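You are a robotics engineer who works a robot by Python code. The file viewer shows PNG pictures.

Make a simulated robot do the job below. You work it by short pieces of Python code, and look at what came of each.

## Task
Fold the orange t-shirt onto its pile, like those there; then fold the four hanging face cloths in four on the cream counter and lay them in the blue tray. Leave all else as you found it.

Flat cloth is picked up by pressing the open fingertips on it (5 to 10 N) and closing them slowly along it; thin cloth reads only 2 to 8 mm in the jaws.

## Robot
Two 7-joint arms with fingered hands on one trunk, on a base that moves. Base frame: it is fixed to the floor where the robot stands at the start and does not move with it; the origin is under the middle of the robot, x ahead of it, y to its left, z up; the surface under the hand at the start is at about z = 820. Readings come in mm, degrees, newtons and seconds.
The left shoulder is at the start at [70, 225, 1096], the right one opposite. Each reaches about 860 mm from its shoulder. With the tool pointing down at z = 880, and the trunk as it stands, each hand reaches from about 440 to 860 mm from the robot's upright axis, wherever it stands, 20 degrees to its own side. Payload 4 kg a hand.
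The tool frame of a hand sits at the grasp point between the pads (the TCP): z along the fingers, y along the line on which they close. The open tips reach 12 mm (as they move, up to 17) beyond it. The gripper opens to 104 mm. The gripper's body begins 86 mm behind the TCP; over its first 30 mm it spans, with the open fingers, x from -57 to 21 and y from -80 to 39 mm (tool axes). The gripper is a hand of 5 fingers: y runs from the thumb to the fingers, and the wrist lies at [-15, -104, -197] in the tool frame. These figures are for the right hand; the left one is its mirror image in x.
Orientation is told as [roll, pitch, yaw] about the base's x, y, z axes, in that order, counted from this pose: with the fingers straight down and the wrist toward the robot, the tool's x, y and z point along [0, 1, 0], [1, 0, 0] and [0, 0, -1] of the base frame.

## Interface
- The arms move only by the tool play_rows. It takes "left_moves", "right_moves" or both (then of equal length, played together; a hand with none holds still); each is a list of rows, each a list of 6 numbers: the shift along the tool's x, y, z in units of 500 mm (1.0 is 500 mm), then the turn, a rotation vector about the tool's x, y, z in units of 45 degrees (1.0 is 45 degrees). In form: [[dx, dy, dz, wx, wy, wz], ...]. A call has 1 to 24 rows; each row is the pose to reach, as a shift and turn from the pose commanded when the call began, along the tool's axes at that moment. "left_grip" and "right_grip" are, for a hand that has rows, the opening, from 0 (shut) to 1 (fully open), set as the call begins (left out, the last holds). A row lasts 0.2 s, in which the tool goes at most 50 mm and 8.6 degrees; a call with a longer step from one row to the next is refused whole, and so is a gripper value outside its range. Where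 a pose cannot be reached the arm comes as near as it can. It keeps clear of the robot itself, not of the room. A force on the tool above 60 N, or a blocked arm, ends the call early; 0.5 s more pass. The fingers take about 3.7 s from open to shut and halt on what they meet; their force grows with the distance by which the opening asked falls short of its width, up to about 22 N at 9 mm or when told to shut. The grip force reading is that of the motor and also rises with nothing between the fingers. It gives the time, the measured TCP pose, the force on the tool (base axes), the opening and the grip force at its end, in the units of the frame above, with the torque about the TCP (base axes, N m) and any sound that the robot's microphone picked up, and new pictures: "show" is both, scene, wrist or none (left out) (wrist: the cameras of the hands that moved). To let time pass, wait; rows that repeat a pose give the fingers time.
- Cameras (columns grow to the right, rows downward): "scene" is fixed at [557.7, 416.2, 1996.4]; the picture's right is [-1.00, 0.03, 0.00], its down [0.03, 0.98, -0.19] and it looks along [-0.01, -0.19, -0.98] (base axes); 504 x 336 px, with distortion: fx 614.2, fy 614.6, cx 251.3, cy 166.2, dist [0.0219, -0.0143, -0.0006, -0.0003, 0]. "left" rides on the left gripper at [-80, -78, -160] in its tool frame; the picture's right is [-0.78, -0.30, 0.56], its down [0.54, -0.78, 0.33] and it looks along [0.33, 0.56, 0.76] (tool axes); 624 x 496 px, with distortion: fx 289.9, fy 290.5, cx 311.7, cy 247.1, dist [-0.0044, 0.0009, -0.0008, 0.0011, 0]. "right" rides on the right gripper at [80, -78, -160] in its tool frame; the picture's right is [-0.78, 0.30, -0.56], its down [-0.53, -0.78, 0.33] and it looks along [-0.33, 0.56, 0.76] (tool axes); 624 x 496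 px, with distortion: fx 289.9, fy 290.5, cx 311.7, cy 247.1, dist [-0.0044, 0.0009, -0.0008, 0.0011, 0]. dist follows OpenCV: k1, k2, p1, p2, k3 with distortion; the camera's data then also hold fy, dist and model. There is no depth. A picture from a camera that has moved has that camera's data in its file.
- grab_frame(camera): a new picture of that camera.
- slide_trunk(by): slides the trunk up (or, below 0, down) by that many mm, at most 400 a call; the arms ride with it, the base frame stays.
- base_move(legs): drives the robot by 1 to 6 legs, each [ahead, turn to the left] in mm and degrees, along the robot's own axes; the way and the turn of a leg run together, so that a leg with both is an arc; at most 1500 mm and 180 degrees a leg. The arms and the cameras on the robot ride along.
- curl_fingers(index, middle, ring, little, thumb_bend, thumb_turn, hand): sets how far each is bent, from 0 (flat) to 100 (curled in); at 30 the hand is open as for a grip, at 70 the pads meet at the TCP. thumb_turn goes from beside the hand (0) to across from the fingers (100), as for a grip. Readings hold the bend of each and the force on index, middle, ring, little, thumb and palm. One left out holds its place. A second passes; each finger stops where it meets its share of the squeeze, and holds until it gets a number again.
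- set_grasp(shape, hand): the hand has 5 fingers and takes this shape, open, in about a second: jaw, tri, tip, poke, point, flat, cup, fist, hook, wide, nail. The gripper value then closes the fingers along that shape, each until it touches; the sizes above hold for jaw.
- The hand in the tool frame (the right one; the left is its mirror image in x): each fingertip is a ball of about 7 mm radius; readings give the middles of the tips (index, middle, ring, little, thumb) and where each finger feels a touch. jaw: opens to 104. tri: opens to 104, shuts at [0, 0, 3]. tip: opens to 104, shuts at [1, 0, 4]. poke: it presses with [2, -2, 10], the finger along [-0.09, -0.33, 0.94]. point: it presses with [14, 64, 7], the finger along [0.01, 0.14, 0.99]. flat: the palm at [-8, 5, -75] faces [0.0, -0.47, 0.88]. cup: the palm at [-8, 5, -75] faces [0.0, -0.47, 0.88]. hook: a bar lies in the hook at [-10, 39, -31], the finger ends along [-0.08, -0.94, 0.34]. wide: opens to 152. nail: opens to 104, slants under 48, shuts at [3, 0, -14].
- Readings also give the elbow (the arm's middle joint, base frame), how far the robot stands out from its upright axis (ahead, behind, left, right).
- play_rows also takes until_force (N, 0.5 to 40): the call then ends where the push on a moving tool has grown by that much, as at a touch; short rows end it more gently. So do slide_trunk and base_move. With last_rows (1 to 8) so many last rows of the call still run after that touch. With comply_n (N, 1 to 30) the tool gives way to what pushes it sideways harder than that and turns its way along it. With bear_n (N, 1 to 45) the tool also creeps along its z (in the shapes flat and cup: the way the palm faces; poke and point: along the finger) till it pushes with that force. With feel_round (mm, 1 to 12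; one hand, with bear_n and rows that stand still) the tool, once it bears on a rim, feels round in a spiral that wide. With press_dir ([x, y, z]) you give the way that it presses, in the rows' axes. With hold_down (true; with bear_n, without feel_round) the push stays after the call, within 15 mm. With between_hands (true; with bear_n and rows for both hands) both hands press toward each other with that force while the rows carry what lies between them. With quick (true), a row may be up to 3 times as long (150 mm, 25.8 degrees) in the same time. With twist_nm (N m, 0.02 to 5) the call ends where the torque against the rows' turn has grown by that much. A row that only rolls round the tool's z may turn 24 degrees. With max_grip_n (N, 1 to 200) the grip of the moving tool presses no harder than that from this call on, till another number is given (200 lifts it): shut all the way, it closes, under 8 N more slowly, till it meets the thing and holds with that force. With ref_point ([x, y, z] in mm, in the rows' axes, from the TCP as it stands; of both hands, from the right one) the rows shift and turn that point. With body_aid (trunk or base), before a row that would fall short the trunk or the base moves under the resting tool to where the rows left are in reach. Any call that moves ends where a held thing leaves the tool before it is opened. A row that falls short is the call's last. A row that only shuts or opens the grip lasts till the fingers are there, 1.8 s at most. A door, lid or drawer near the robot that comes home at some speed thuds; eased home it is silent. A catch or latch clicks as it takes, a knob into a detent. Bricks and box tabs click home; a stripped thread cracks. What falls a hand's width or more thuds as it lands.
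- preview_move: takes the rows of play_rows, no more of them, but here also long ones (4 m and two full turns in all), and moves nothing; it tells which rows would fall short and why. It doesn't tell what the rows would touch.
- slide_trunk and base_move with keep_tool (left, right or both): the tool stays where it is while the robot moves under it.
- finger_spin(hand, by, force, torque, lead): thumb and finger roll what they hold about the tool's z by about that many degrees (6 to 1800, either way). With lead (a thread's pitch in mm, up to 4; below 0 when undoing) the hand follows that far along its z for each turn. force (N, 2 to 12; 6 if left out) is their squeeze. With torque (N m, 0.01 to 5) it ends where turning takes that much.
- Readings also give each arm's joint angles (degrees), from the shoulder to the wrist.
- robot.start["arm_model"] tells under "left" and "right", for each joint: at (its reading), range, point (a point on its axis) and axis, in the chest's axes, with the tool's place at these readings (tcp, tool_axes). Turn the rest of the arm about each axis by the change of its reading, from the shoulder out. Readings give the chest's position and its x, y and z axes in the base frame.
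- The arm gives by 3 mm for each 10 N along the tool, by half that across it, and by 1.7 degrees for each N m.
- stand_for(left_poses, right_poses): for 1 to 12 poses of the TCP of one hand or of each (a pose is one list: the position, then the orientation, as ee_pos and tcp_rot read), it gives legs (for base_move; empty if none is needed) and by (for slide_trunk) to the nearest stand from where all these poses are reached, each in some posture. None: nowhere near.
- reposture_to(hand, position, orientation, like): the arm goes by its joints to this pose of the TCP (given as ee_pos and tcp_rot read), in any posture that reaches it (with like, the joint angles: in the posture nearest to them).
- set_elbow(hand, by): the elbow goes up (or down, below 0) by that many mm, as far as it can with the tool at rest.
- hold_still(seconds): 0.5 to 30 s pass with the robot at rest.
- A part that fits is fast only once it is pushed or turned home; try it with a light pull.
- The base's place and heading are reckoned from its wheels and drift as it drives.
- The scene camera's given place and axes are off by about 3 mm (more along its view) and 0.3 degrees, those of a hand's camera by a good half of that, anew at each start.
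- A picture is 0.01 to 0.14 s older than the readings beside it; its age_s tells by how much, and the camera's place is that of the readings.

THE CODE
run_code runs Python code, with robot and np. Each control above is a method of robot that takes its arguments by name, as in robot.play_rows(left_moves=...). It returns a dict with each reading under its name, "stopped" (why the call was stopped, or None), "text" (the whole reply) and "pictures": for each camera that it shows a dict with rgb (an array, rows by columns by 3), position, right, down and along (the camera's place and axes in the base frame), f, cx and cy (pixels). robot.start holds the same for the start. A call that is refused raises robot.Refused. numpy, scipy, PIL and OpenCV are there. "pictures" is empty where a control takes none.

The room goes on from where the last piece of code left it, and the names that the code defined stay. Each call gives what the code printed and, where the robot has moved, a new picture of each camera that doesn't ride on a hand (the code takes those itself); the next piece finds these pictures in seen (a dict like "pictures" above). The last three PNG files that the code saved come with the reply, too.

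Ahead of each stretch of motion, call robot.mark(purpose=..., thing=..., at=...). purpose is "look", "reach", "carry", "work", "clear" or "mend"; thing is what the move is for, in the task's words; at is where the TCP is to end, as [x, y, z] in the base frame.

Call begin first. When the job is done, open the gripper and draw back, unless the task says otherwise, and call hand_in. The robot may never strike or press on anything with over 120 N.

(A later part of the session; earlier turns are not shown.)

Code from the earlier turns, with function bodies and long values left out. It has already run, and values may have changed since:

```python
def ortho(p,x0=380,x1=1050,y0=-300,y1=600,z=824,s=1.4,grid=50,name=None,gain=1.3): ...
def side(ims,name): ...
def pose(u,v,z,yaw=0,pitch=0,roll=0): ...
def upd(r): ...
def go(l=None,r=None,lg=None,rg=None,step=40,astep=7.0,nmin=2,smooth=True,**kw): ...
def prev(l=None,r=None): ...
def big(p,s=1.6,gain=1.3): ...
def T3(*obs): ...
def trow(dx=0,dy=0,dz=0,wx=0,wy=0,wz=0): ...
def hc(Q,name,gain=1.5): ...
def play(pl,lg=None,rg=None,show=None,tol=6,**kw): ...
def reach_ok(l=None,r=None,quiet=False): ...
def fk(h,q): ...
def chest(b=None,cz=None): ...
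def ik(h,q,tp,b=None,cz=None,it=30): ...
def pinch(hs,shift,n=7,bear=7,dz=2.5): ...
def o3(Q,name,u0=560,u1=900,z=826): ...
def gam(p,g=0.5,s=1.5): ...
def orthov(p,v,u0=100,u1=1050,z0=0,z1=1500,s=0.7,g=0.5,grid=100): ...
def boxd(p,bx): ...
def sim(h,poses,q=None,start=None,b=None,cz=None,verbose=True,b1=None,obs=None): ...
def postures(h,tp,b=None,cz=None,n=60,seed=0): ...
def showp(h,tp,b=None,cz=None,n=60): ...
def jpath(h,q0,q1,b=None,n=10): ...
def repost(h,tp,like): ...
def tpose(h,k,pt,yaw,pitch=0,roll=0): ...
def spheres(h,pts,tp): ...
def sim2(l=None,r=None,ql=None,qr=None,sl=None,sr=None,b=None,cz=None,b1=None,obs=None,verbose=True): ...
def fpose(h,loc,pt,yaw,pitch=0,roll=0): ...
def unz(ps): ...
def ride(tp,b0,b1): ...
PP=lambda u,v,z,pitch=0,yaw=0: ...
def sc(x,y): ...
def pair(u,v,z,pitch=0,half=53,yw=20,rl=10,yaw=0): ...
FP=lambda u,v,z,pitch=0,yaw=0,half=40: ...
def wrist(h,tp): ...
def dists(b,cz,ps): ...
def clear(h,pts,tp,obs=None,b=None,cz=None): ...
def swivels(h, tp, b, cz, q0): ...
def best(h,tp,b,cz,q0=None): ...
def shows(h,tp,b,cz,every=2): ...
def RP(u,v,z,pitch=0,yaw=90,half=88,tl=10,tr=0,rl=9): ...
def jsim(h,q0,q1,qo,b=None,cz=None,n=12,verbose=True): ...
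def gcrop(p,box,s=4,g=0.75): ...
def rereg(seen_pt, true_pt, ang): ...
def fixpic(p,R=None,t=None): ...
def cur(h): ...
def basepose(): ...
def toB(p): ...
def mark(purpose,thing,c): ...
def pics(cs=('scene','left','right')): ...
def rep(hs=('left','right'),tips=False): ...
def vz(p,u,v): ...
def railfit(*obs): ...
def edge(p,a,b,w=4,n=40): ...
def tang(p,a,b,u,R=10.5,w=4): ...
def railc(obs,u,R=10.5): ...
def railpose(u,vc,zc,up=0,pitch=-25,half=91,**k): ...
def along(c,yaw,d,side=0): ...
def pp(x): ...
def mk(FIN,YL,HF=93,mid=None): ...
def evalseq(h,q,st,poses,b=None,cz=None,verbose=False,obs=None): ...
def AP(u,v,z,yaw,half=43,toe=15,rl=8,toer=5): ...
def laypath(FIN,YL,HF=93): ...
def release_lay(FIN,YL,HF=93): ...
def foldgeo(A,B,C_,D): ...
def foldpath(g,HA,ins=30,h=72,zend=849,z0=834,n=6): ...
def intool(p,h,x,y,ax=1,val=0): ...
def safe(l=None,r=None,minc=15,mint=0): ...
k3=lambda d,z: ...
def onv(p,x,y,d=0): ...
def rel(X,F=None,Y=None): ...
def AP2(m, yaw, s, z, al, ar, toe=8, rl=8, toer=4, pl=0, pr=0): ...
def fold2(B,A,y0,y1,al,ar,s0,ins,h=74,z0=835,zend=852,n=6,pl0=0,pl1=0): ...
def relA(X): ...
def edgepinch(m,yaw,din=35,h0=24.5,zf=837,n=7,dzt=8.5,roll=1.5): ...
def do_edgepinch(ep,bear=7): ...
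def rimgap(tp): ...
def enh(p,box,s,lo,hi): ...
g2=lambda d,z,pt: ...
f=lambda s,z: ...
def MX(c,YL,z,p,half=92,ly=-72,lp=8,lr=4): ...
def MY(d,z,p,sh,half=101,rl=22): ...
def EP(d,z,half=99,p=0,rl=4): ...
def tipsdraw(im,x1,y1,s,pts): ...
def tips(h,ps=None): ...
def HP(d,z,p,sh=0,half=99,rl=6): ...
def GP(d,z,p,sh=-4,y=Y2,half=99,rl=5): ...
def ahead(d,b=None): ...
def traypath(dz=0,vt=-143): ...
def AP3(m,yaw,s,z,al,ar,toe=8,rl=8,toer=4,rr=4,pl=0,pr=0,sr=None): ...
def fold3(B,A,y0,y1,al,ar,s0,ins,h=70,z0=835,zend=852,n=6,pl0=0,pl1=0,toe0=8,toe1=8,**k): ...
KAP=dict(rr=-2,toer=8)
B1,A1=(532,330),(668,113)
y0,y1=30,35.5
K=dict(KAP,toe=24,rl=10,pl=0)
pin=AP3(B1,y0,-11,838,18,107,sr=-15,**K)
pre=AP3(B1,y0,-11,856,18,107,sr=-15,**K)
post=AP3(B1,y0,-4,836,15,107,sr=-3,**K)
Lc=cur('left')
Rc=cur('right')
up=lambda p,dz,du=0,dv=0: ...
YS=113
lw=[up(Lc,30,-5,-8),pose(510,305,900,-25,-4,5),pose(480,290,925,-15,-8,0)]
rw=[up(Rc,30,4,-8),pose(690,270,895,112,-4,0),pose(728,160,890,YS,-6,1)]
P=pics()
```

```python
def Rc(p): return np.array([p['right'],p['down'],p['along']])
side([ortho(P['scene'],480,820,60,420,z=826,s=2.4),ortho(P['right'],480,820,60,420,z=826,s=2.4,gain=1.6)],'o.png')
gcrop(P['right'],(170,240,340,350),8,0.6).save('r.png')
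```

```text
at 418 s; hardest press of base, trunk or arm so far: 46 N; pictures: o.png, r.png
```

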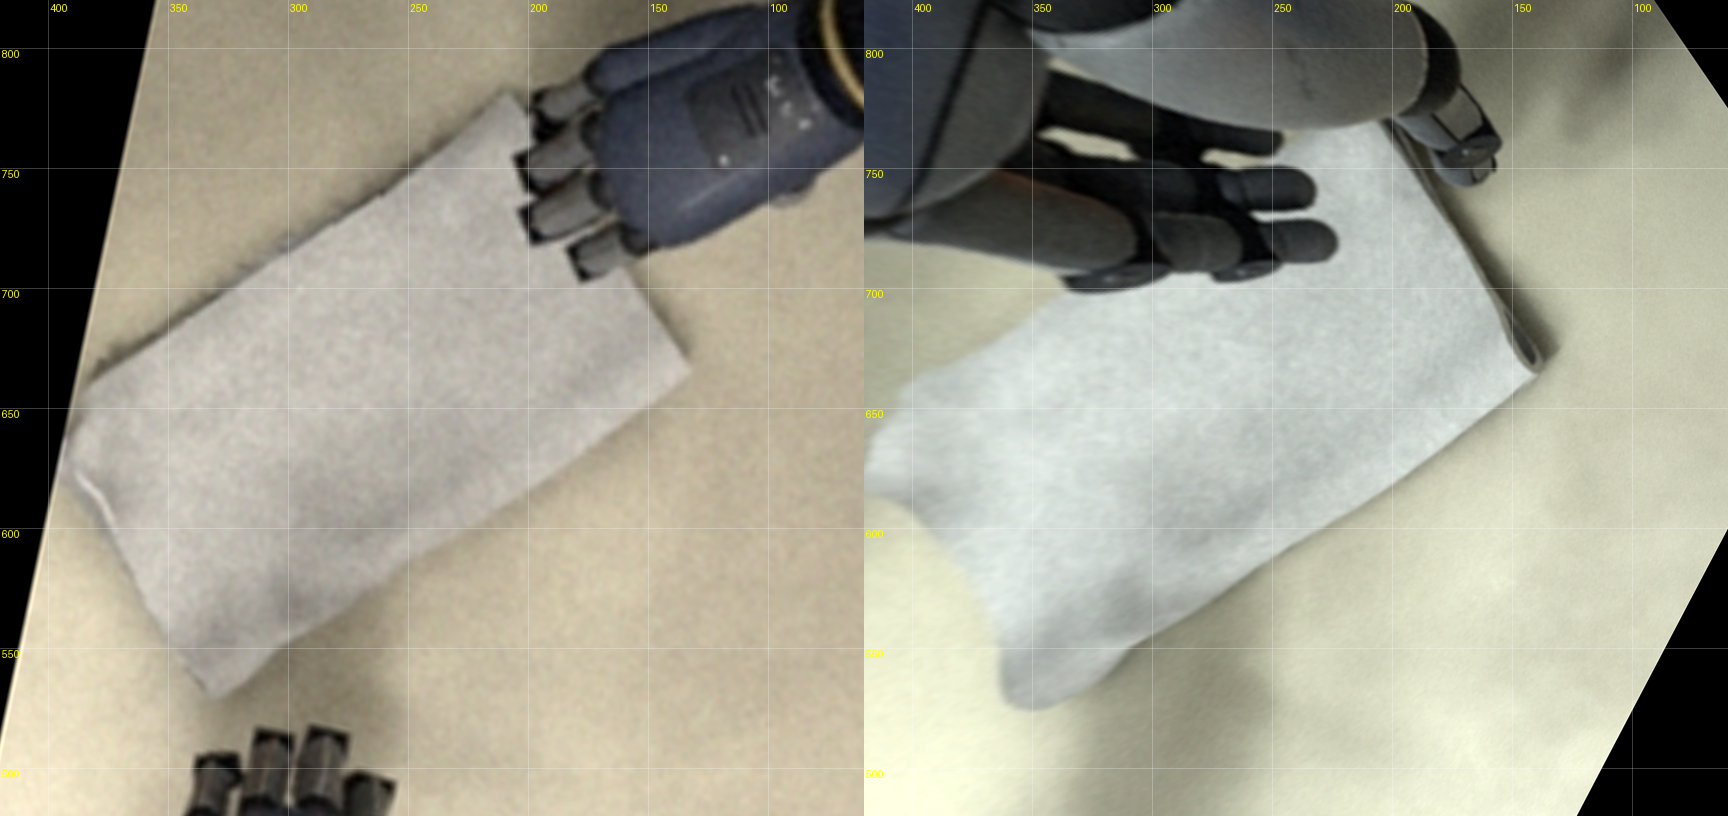

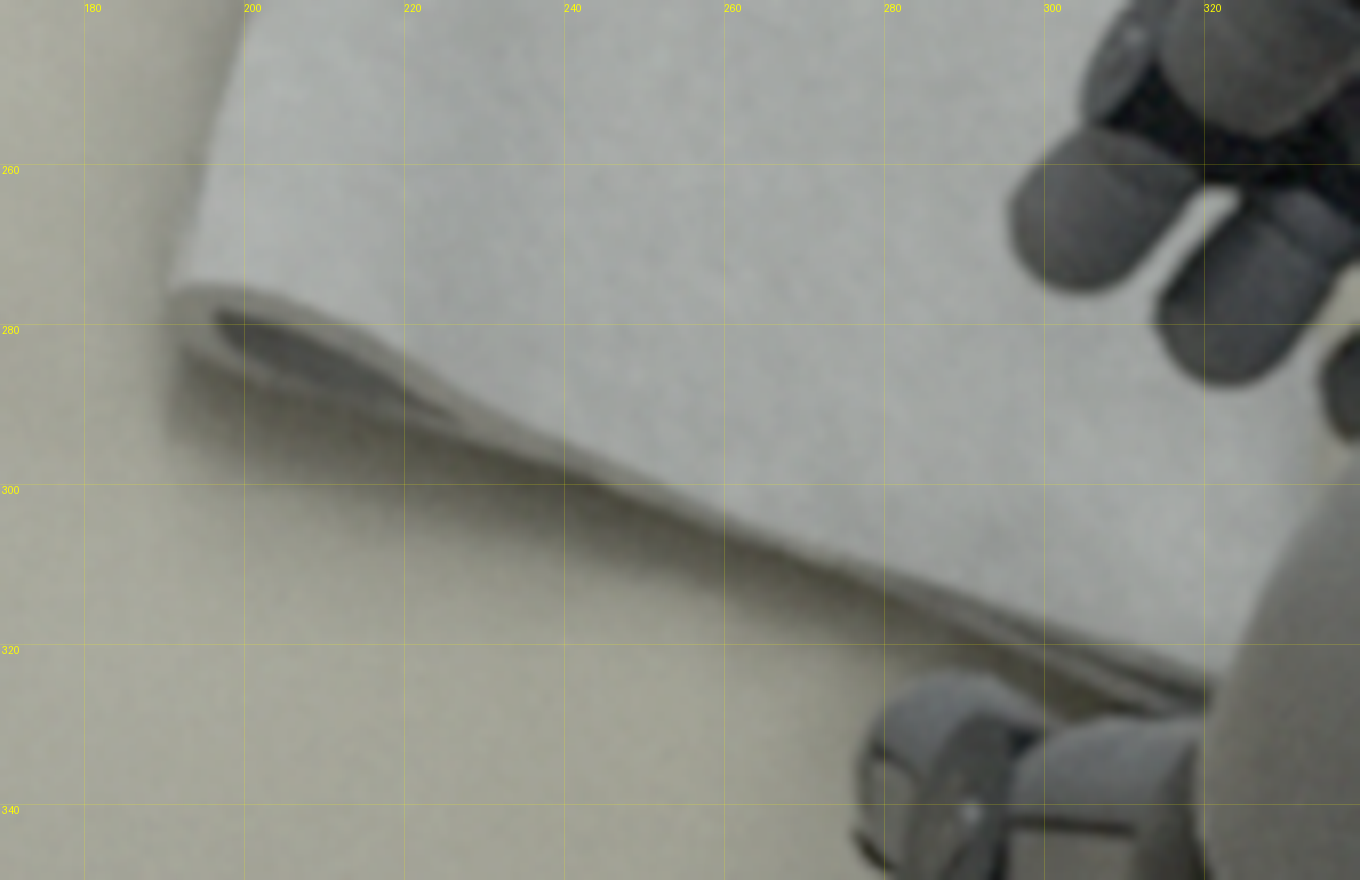

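```python
def K(p): return np.array([[p['f'],0,p['cx']],[0,p['fy'],p['cy']],[0,0,1.]])
def arc1(p0,p1,y0,y1,pi0,pi1,h=72,zend=850,n=7,roll=1.5):
    out=[]
    for t in np.linspace(0,1,n+1)[1:]:
        s=(1-np.cos(np.pi*t))/2;xy=np.array(p0[:2])*(1-s)+np.array(p1[:2])*s
        out.append(pose(*xy,p0[2]+(zend-p0[2])*s+h*np.sin(np.pi*t),y0+(y1-y0)*s,pi0+(pi1-pi0)*s,roll))
    return out
ep=edgepinch((727,173.5),121,din=32,h0=24.5,zf=832.8,n=7,dzt=4.8)
ar_=arc1(ep[-1][0],(605,340),121,117,-16,0)
hv=(ep[0][0]+[0,0,20],ep[0][1])
if safe(r=[hv,ep[0],ep[-1]]+ar_):
    mark('reach','beige face cloth',ep[-1])
    go(r=[hv,(ep[0][0]+[0,0,2],ep[0][1])],step=20)
    upd(robot.play_rows(right_moves=[trow(dz=1.5),trow(dz=2.5),trow(dz=2.5)],bear_n=7))
    rep(('right',),tips=True)
    P=pics(('right','left'))
    side([gcrop(P['right'],(170,210,390,400),4,0.6),gcrop(P['left'],(250,80,440,270),4,0.6)],'h0.png')
```

```text
right end q [54, 7, -55, 44, 77, -59, -57] elb [ 556.  -27. 1105.] err 0 {}
t 420.0 stopped: None base [135.6 -70.9  41.8] chest z 1290.7 []
  right [722.3 180.4 834.3] rpy [  1.6  -5.7 121. ] F [-0.1 -0.1  6.1] w 34.3 ff [0.0, 0.0, 0.0, 0.0, 2.2, 0.0] elb [ 595.7 -132.  1096. ] q [47, 25, -43, 44, 90, -70, -84]
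    tips [[704.5, 198.6, 833.0], [718.5, 207.1, 832.3], [732.4, 215.7, 836.9], [746.2, 225.7, 847.6], [735.0, 158.9, 828.6]]
at 420 s; hardest press of base, trunk or arm so far: 46 N; pictures: scene, h0.png
```

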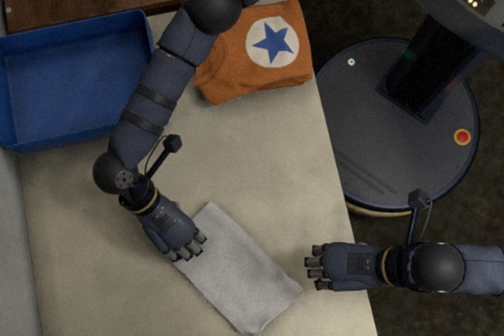

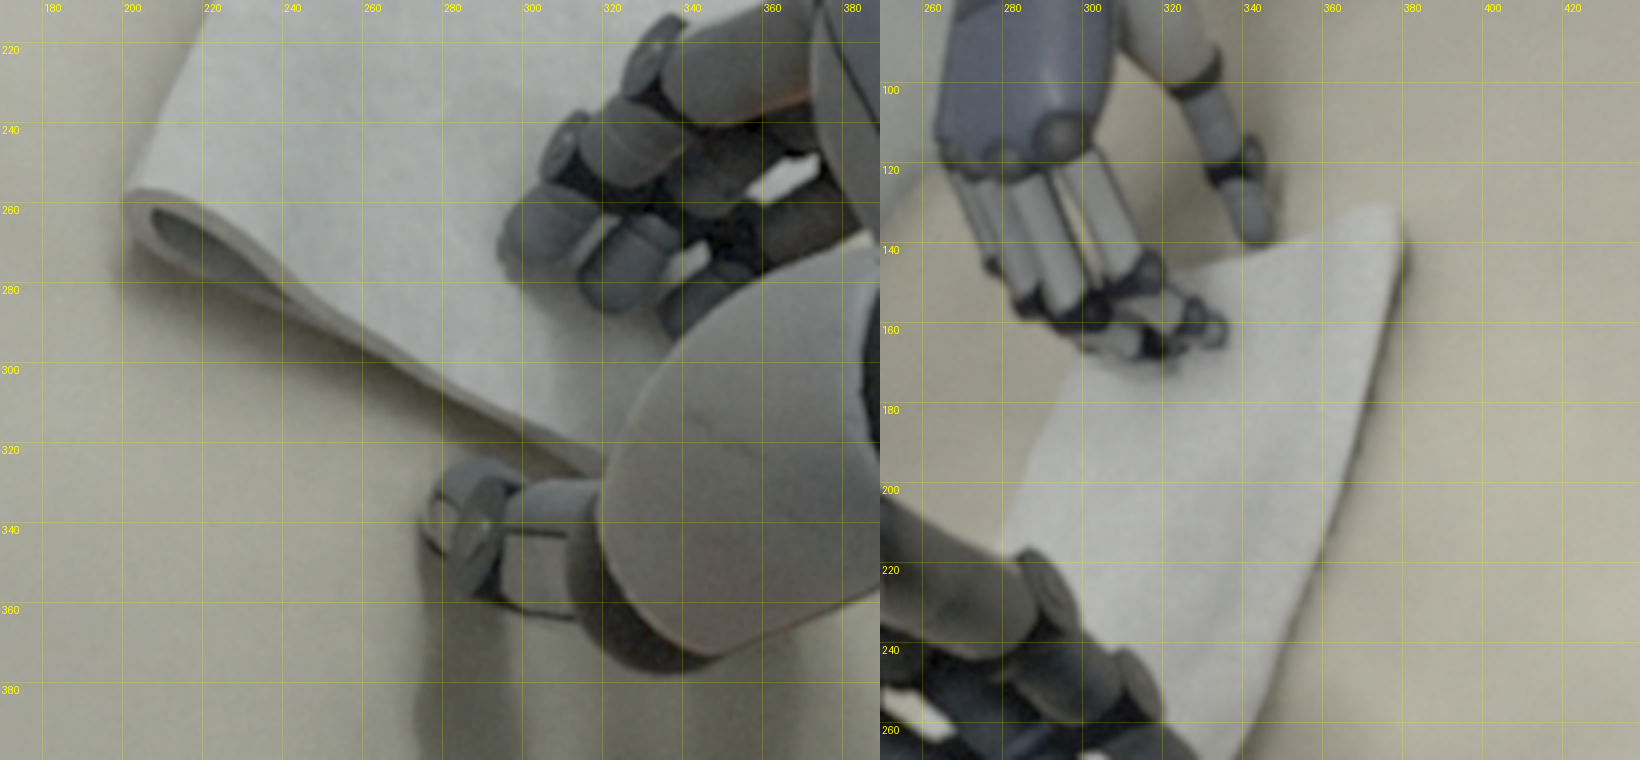

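```python
dz=cur('right')[0][2]-ep[0][0][2]
play({'right':[(p+[0,0,min(dz,0)],R) for p,R in ep[1:]]},rg=0.0,bear_n=7)
rep(('right',),tips=True)
P=pics(('right','left'))
side([gcrop(P['right'],(170,210,390,400),4,0.6),gcrop(P['left'],(250,80,440,270),4,0.6)],'h0.png')
```

```text
t 422.3 stopped: None base [135.7 -71.   41.8] chest z 1290.7 []
  right [715.6 192.8 835.5] rpy [  1.5 -16.3 121.1] F [ 0.5 -1.3  6.8] w 0.0 ff [0.0, 0.0, 0.1, 0.0, 0.0, 0.1] elb [ 589.  -121.2 1090. ] q [47, 22, -37, 36, 98, -73, -94]
    tips [[708.8, 198.0, 834.7], [721.2, 202.3, 832.9], [738.5, 208.2, 834.5], [752.9, 214.0, 846.6], [721.0, 186.2, 828.2]]
at 423 s; hardest press of base, trunk or arm so far: 46 N; pictures: scene, h0.png
```

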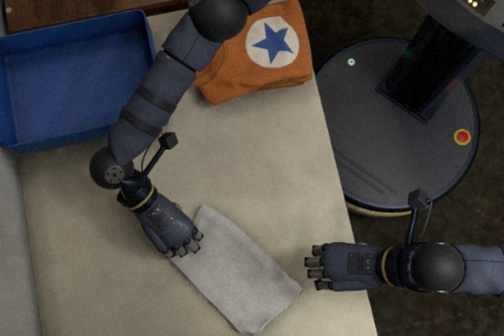

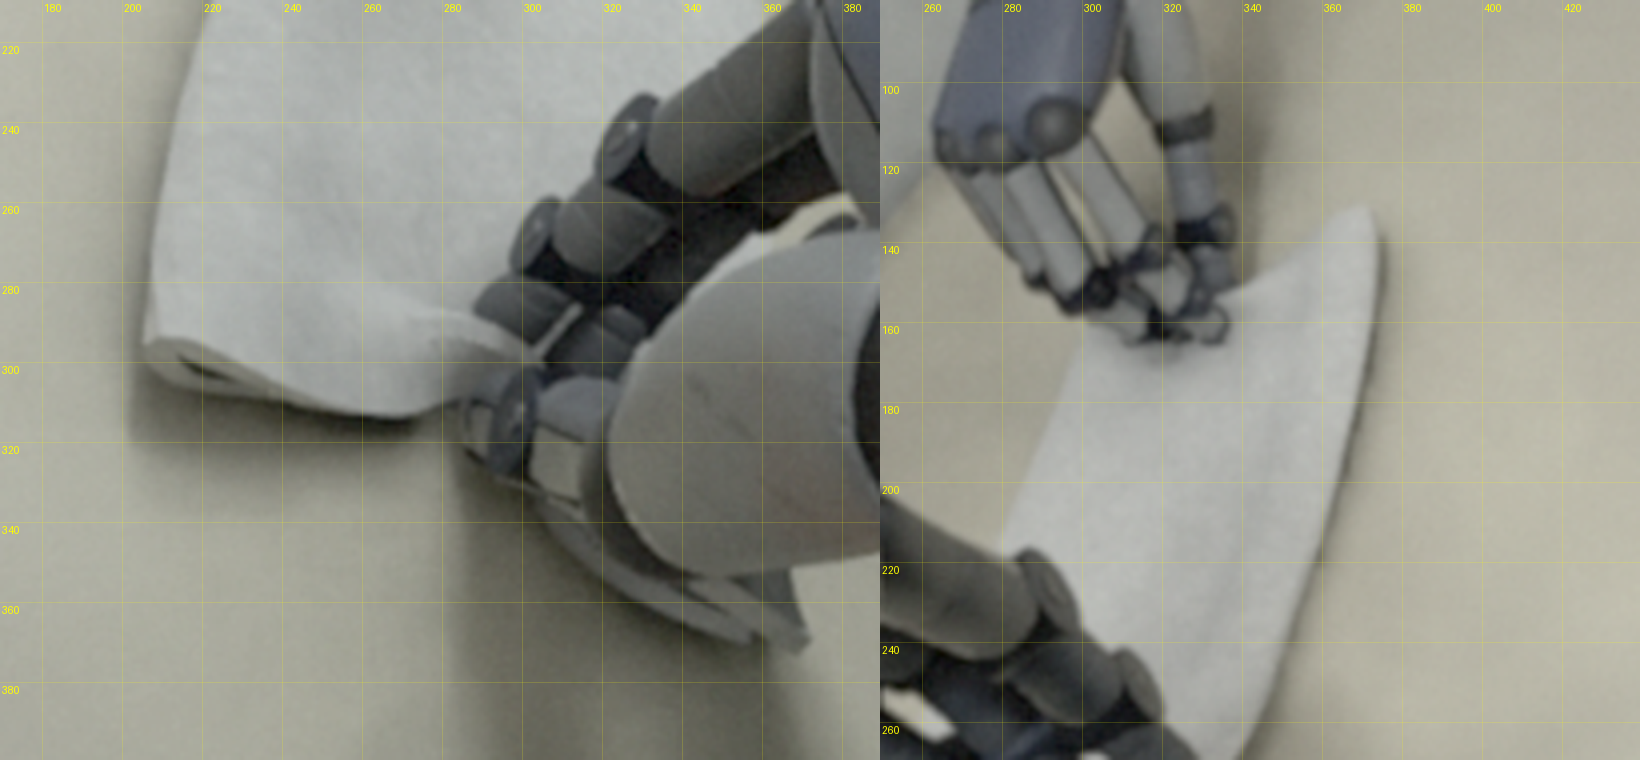

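```python
ar_=arc1(cur('right')[0],(605,340),121,117,-16,0)
mark('work','beige face cloth',ar_[-1])
go(r=ar_[:3],step=20)
rep(('right',))
P=pics()
side([gam(P['left'],0.7,1.4),gam(P['right'],0.7,1.4)],'h.png')
ortho(P['scene'],480,820,60,420,z=826,s=2.4,name='o.png')
```

```text
t 424.4 stopped: None base [135.6 -70.9  41.8] chest z 1290.7 []
  right [672.3 249.2 908.2] rpy [  1.4  -9.7 119.5] F [0.2 0.2 0. ] w 0.0 ff [0.0, 0.0, 0.0, 0.1, 0.0, 0.0] elb [ 594.4 -124.5 1096. ] q [48, 24, -42, 60, 87, -69, -66]
at 424 s; hardest press of base, trunk or arm so far: 46 N; pictures: scene, h.png, o.png
```

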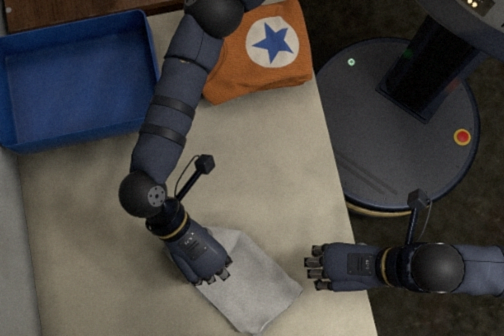

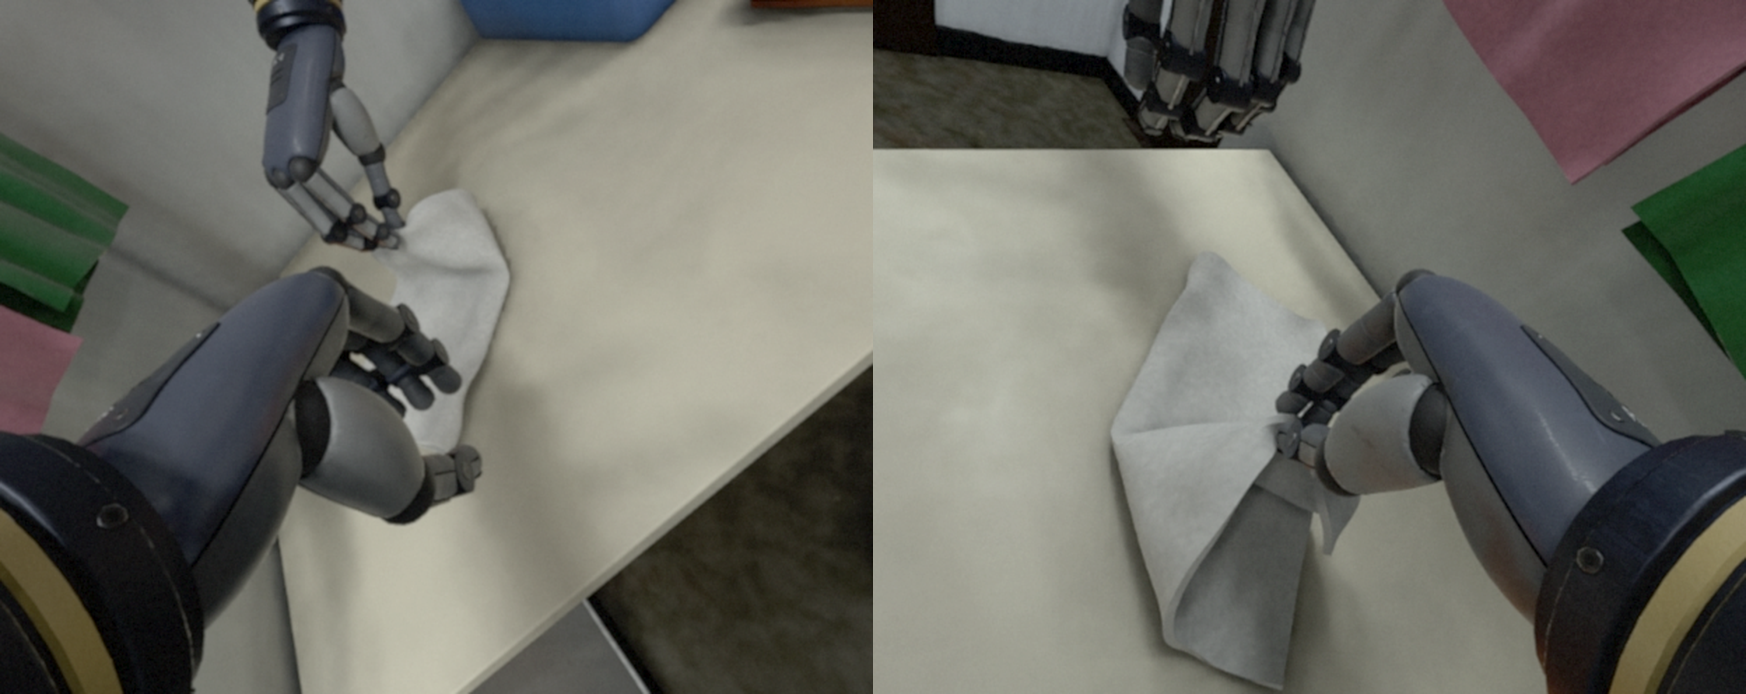

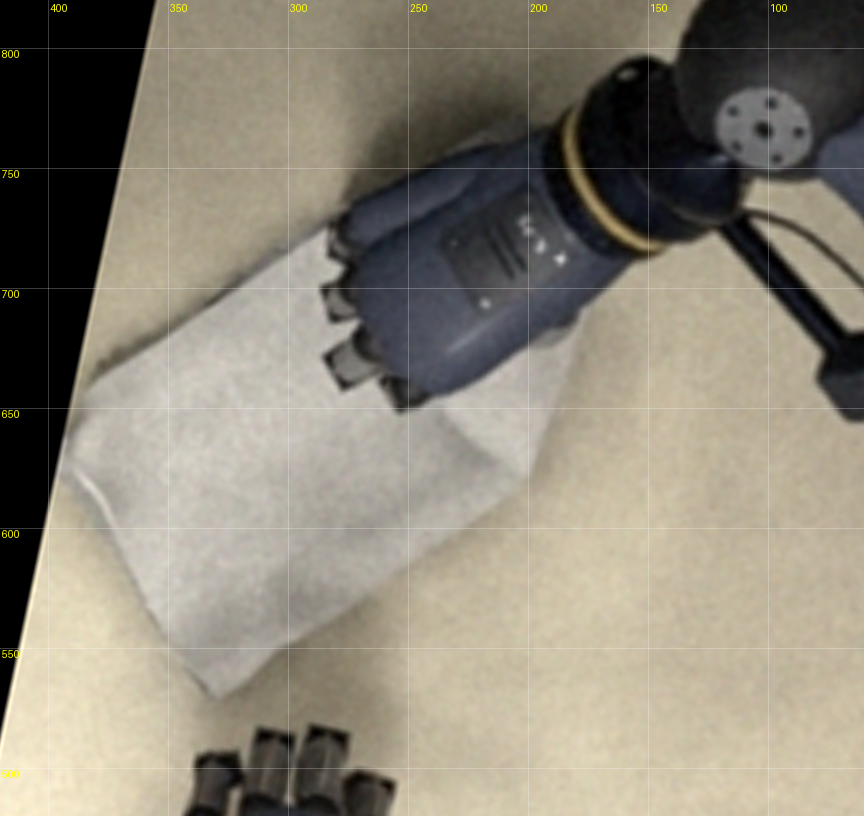

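```python
back=[pose(697,217,888,120,-13,1.5),pose(714,194,860,121,-15,1.5),pose(719,187,841,121,-14,1.5)]
rel1=[pose(722,183,842,121,-12,1.5)];br=[pose(736,160,843,121,-6,1.5),pose(733,165,885,121,-3,1.5)]
if safe(r=back+rel1+br):
    mark('mend','beige face cloth',back[-1])
    go(r=back,step=20)
    go(r=rel1,rg=0.25,nmin=5)
    go(r=br,step=18)
rep(('right',))
P=pics()
side([gam(P['left'],0.7,1.4),gam(P['right'],0.7,1.4)],'h.png')
side([ortho(P['scene'],480,820,60,420,z=826,s=2.4),ortho(P['right'],480,820,60,420,z=826,s=2.4,gain=1.6)],'o.png')
```

```text
right end q [48, 31, -42, 56, 88, -75, -74] elb [ 611. -160. 1108.] err 0 {}
t 429.0 stopped: None base [135.7 -71.   41.8] chest z 1290.8 []
  right [732.8 166.  886. ] rpy [  1.5  -3.  121.1] F [ 0.8  1.2 -1. ] w 26.9 ff [0.1, 0.1, 0.0, 0.0, 0.1, 0.0] elb [ 610.2 -158.8 1110. ] q [49, 31, -43, 55, 88, -74, -74]
at 429 s; hardest press of base, trunk or arm so far: 46 N; pictures: scene, h.png, o.png
```

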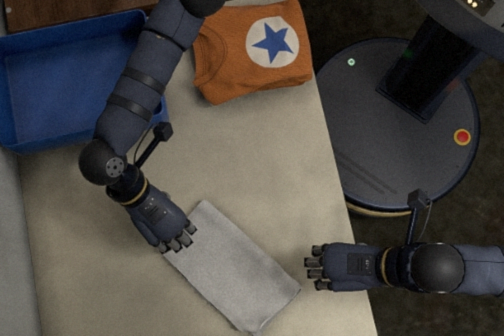

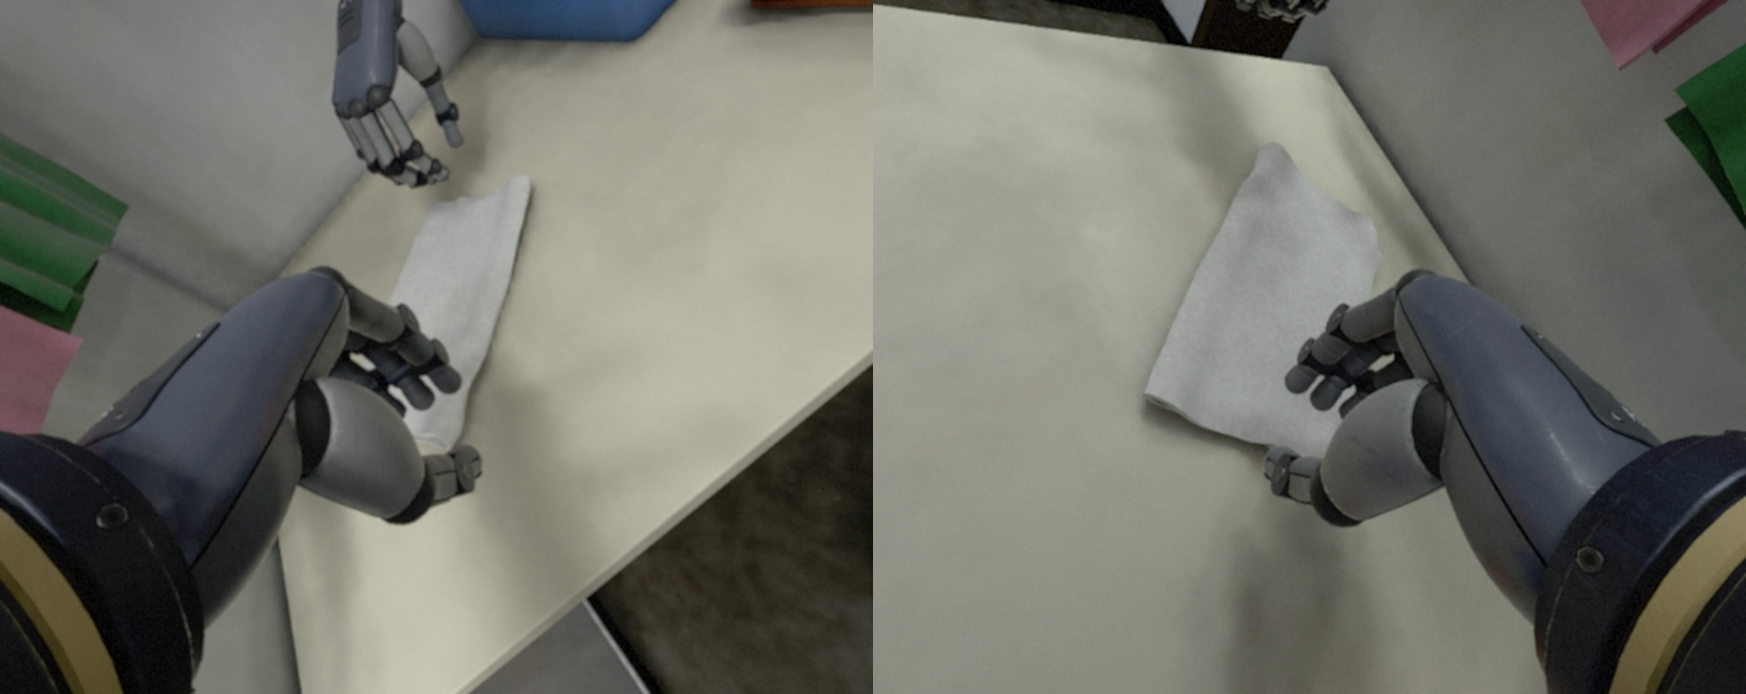

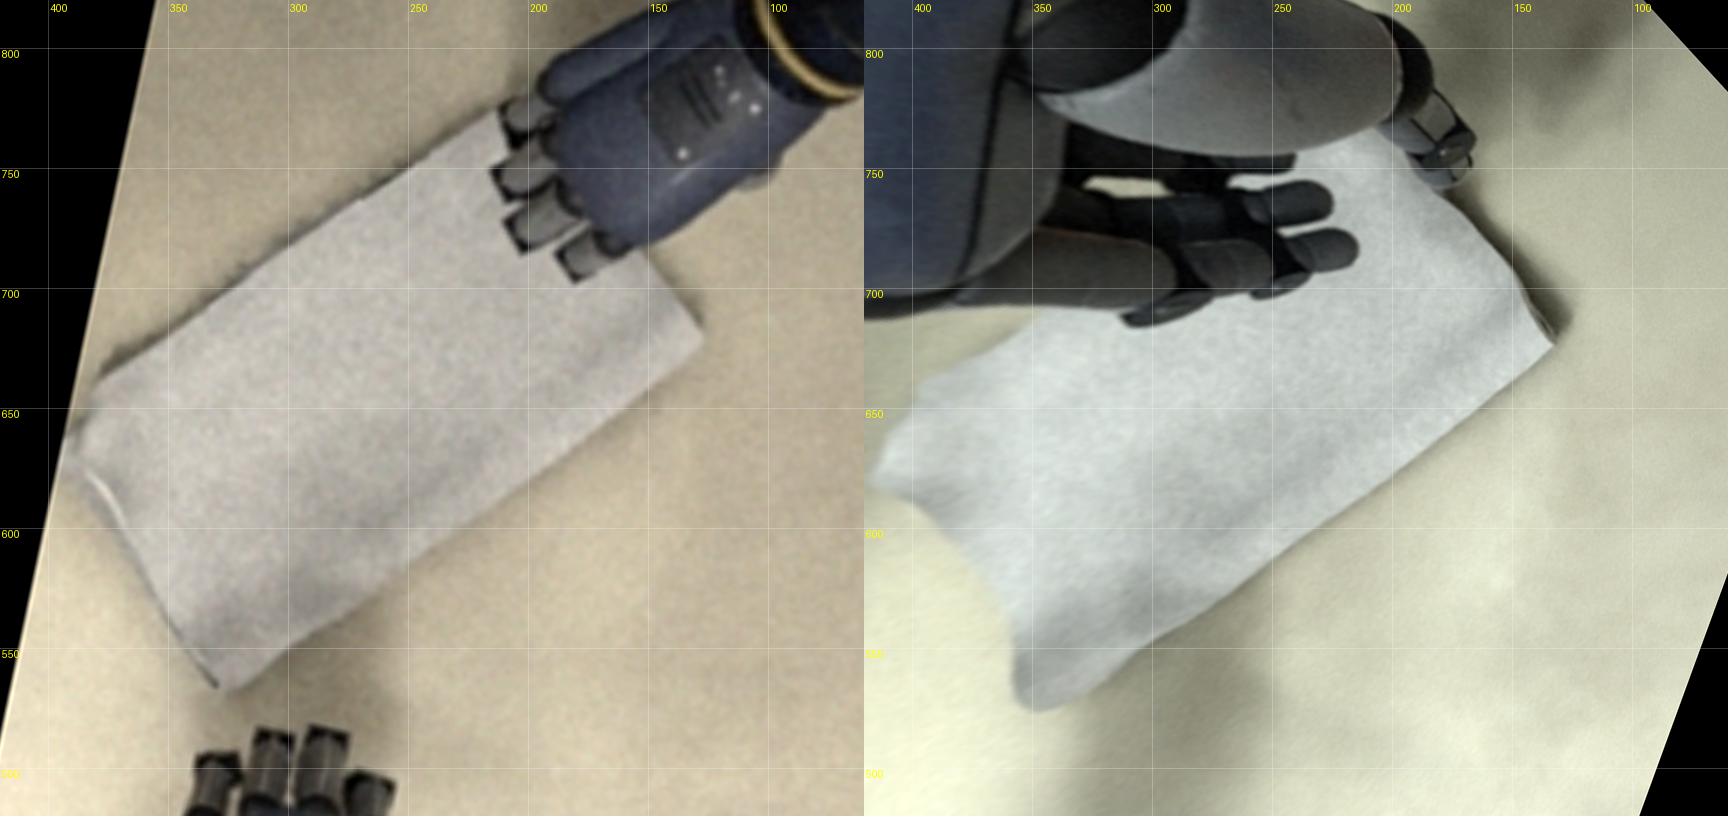

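```python
M,YM=(604,227.5),35.5
KS=dict(toe=6,rl=7,toer=5,rr=2)
def SP(s,z,pl=0,pr=0,m=None,y=None,al=18,ar=106): return AP3(M if m is None else m,YM if y is None else y,s,z,al,ar,pl=pl,pr=pr,**KS)
hov=SP(0,872);pin=SP(0,838)
lift=[SP(8,880,2,-2),SP(45,950,5,-8)];lay=[SP(36,926,6,-12),SP(8,895,7,-16),SP(-28,863,8,-18),SP(-55,847,8,-18),SP(-62,844,8,-18)]
lw=[pose(560,265,900,-35,-3,3),hov[0],pin[0]];rw=[pose(705,240,885,121,-1,1),hov[1],pin[1]]
if safe(lw+unz(lift+lay)[0],rw+unz(lift+lay)[1],minc=10):
    mark('reach','beige face cloth',pin[1])
    go(lw,rw,lg=0.48,rg=0.48,step=26)
    rep(tips=True)
P=pics()
side([gam(P['left'],0.7,1.4),gam(P['right'],0.7,1.4)],'h.png')
```

```text
left end q [57, -10, -74, 41, 70, -53, -49] elb [ 293.  269. 1123.] err 0 {'torso': 6}
right end q [60, 11, -35, 7, 97, -74, -107] elb [ 588.  -35. 1142.] err 2 {}
right hand would fall short: row 10 (row 10: the arm is stretched; short by 9.0 mm and 0.0 degrees; the last pose is in reach with the trunk moved by -150.0 mm; with body_aid the robot looks for a place from which the rows are in reach)
at 429 s; hardest press of base, trunk or arm so far: 46 N; pictures: scene, h.png
```

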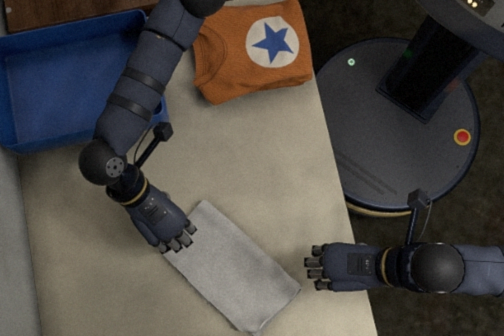

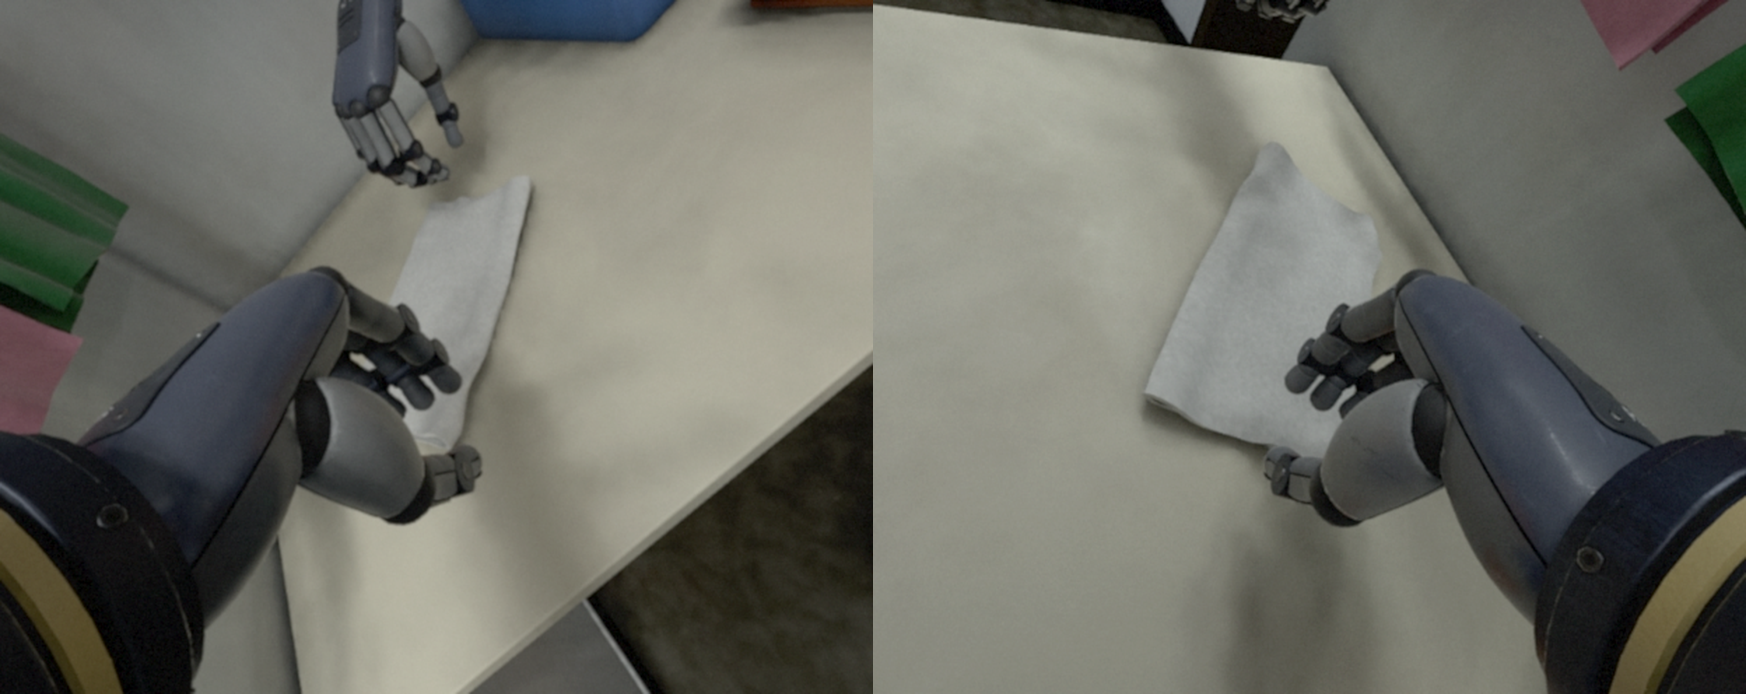

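```python
KS=dict(toe=6,rl=7,toer=6,rr=0)
M2=along(M,YM,-30);M1=along(M,YM,-8)
hov=SP(0,872);pin=SP(0,838)
lift=[SP(8,880,2,-2,M1),SP(45,950,6,-8,M2)];lay=[SP(s,z,a_,b_,M2) for s,z,a_,b_ in ((36,926,7,-12),(8,895,8,-15),(-28,863,8,-16),(-55,847,8,-16),(-62,844,8,-16))]
lw=[pose(560,265,900,-35,-3,3),hov[0],pin[0]];rw=[pose(705,240,885,120,-1,1),hov[1],pin[1]]
if safe(lw+unz(lift+lay)[0],rw+unz(lift+lay)[1],minc=10):
    mark('reach','beige face cloth',pin[1])
    go(lw,rw,lg=0.48,rg=0.48,step=26)
    rep(tips=True)
P=pics()
side([gam(P['left'],0.7,1.4),gam(P['right'],0.7,1.4)],'h.png')
```

```text
left end q [55, -5, -76, 54, 66, -54, -40] elb [ 272.  289. 1108.] err 0 {'torso': 13}
right end q [44, 22, -37, 45, 95, -68, -87] elb [ 584. -126. 1080.] err 0 {}
t 431.3 stopped: None base [135.6 -70.9  41.8] chest z 1290.9 []
  left [618.6 237.2 839. ] rpy [  6.9  -0.8 -48.6] F [-0.3  0.5  2.4] w 48.3 ff [0.1, 0.0, 0.0, 0.2, 0.1, 0.1] elb [ 236.5  317.8 1094. ] q [52, 3, -67, 53, 76, -52, -58]
    tips [[635.7, 209.8, 835.6], [647.5, 221.1, 837.3], [660.0, 229.8, 843.1], [673.0, 238.5, 856.7], [597.4, 262.2, 835.0]]
  right [690.1 288.9 838.2] rpy [  0.    0.3 119.3] F [0.8 0.8 2. ] w 49.0 ff [0.1, 0.0, 0.0, 0.0, 0.0, 0.1] elb [ 568.3  -27.3 1124. ] q [57, 8, -47, 27, 80, -64, -78]
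    tips [[669.4, 313.8, 834.1], [684.8, 321.9, 833.9], [698.5, 331.5, 837.5], [711.0, 339.5, 850.1], [706.6, 260.4, 835.0]]
at 431 s; hardest press of base, trunk or arm so far: 46 N; pictures: scene, h.png
```

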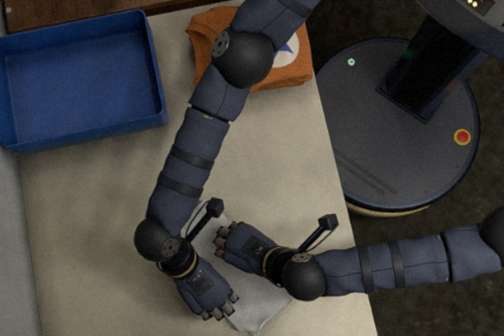

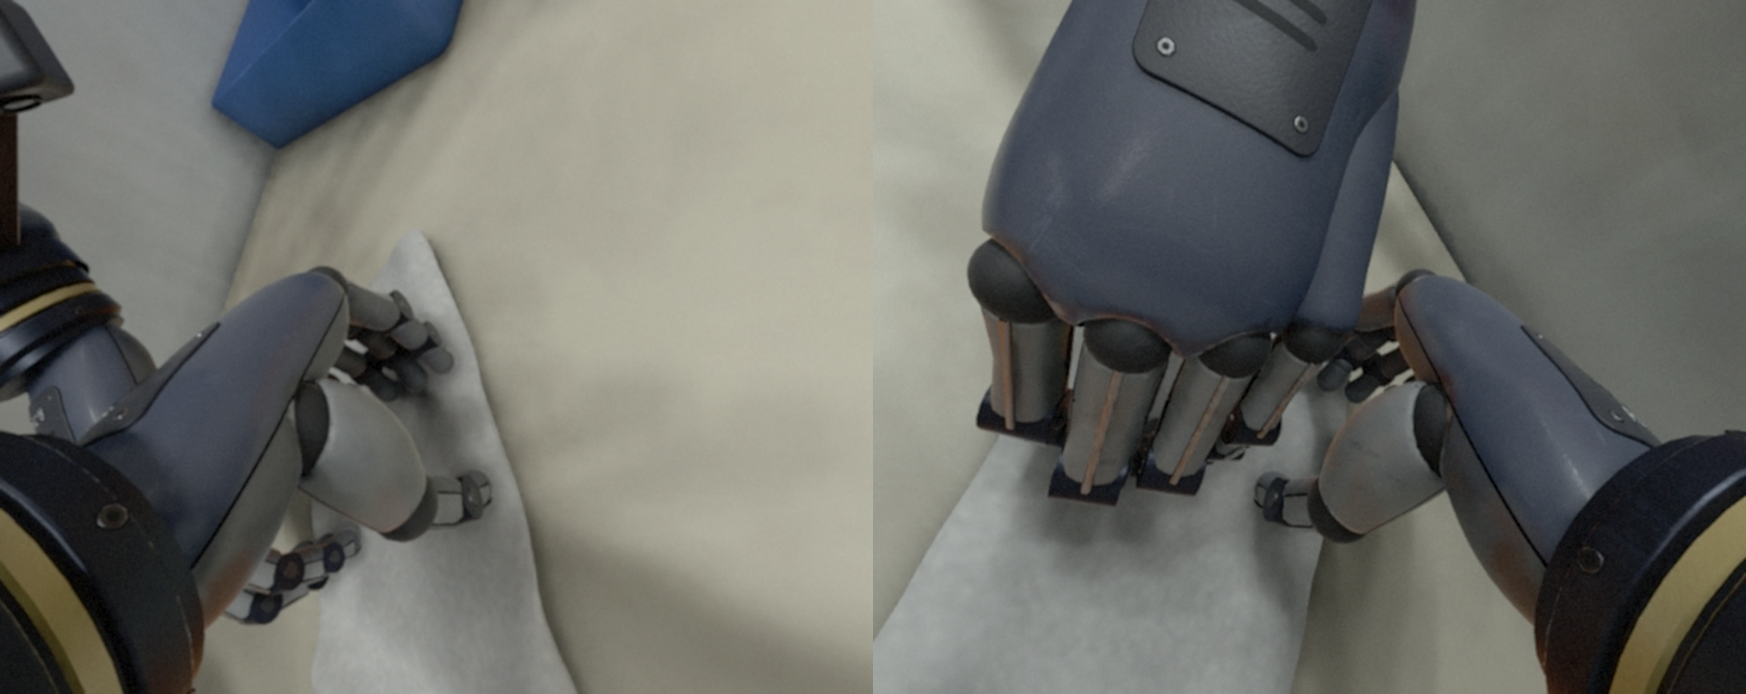

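```python
pinch(('left','right'),0,n=9,bear=8)
rep(tips=True)
P=pics()
side([gam(P['left'],0.7,1.4),gam(P['right'],0.7,1.4)],'h.png')
side([gcrop(P['left'],(150,210,410,440),3.4,0.6),gcrop(P['right'],(170,210,430,440),3.4,0.6)],'h0.png')
```

```text
pressed {'left': np.float64(7.4), 'right': np.float64(7.4)} {'left': array([618.5, 237. , 836.8]), 'right': array([690.3, 288.6, 836.2])}
t 437.6 stopped: None base [135.8 -70.9  41.8] chest z 1290.8 []
  left [621.5 237.7 838.3] rpy [  7.5  -1.1 -48.6] F [3.4 2.3 8.8] w 0.0 ff [0.0, 0.0, 0.0, 0.0, 0.0, 0.0] elb [ 238.   315.4 1094. ] q [52, 2, -67, 52, 76, -52, -60]
    tips [[617.0, 226.4, 832.5], [629.3, 239.6, 835.1], [643.5, 255.5, 841.0], [653.4, 263.3, 856.5], [611.8, 247.5, 834.3]]
  right [689.3 289.1 837.6] rpy [ -0.2   0.2 119.3] F [-1.   1.   7.6] w 0.0 ff [0.0, 0.0, 0.0, 0.1, 0.0, 0.0] elb [ 567.5  -26.1 1124. ] q [57, 8, -46, 27, 80, -64, -79]
    tips [[681.1, 290.4, 833.0], [696.6, 296.3, 832.8], [713.6, 302.7, 837.9], [726.1, 312.2, 849.7], [694.0, 277.0, 834.6]]
at 438 s; hardest press of base, trunk or arm so far: 46 N; pictures: scene, h.png, h0.png
```

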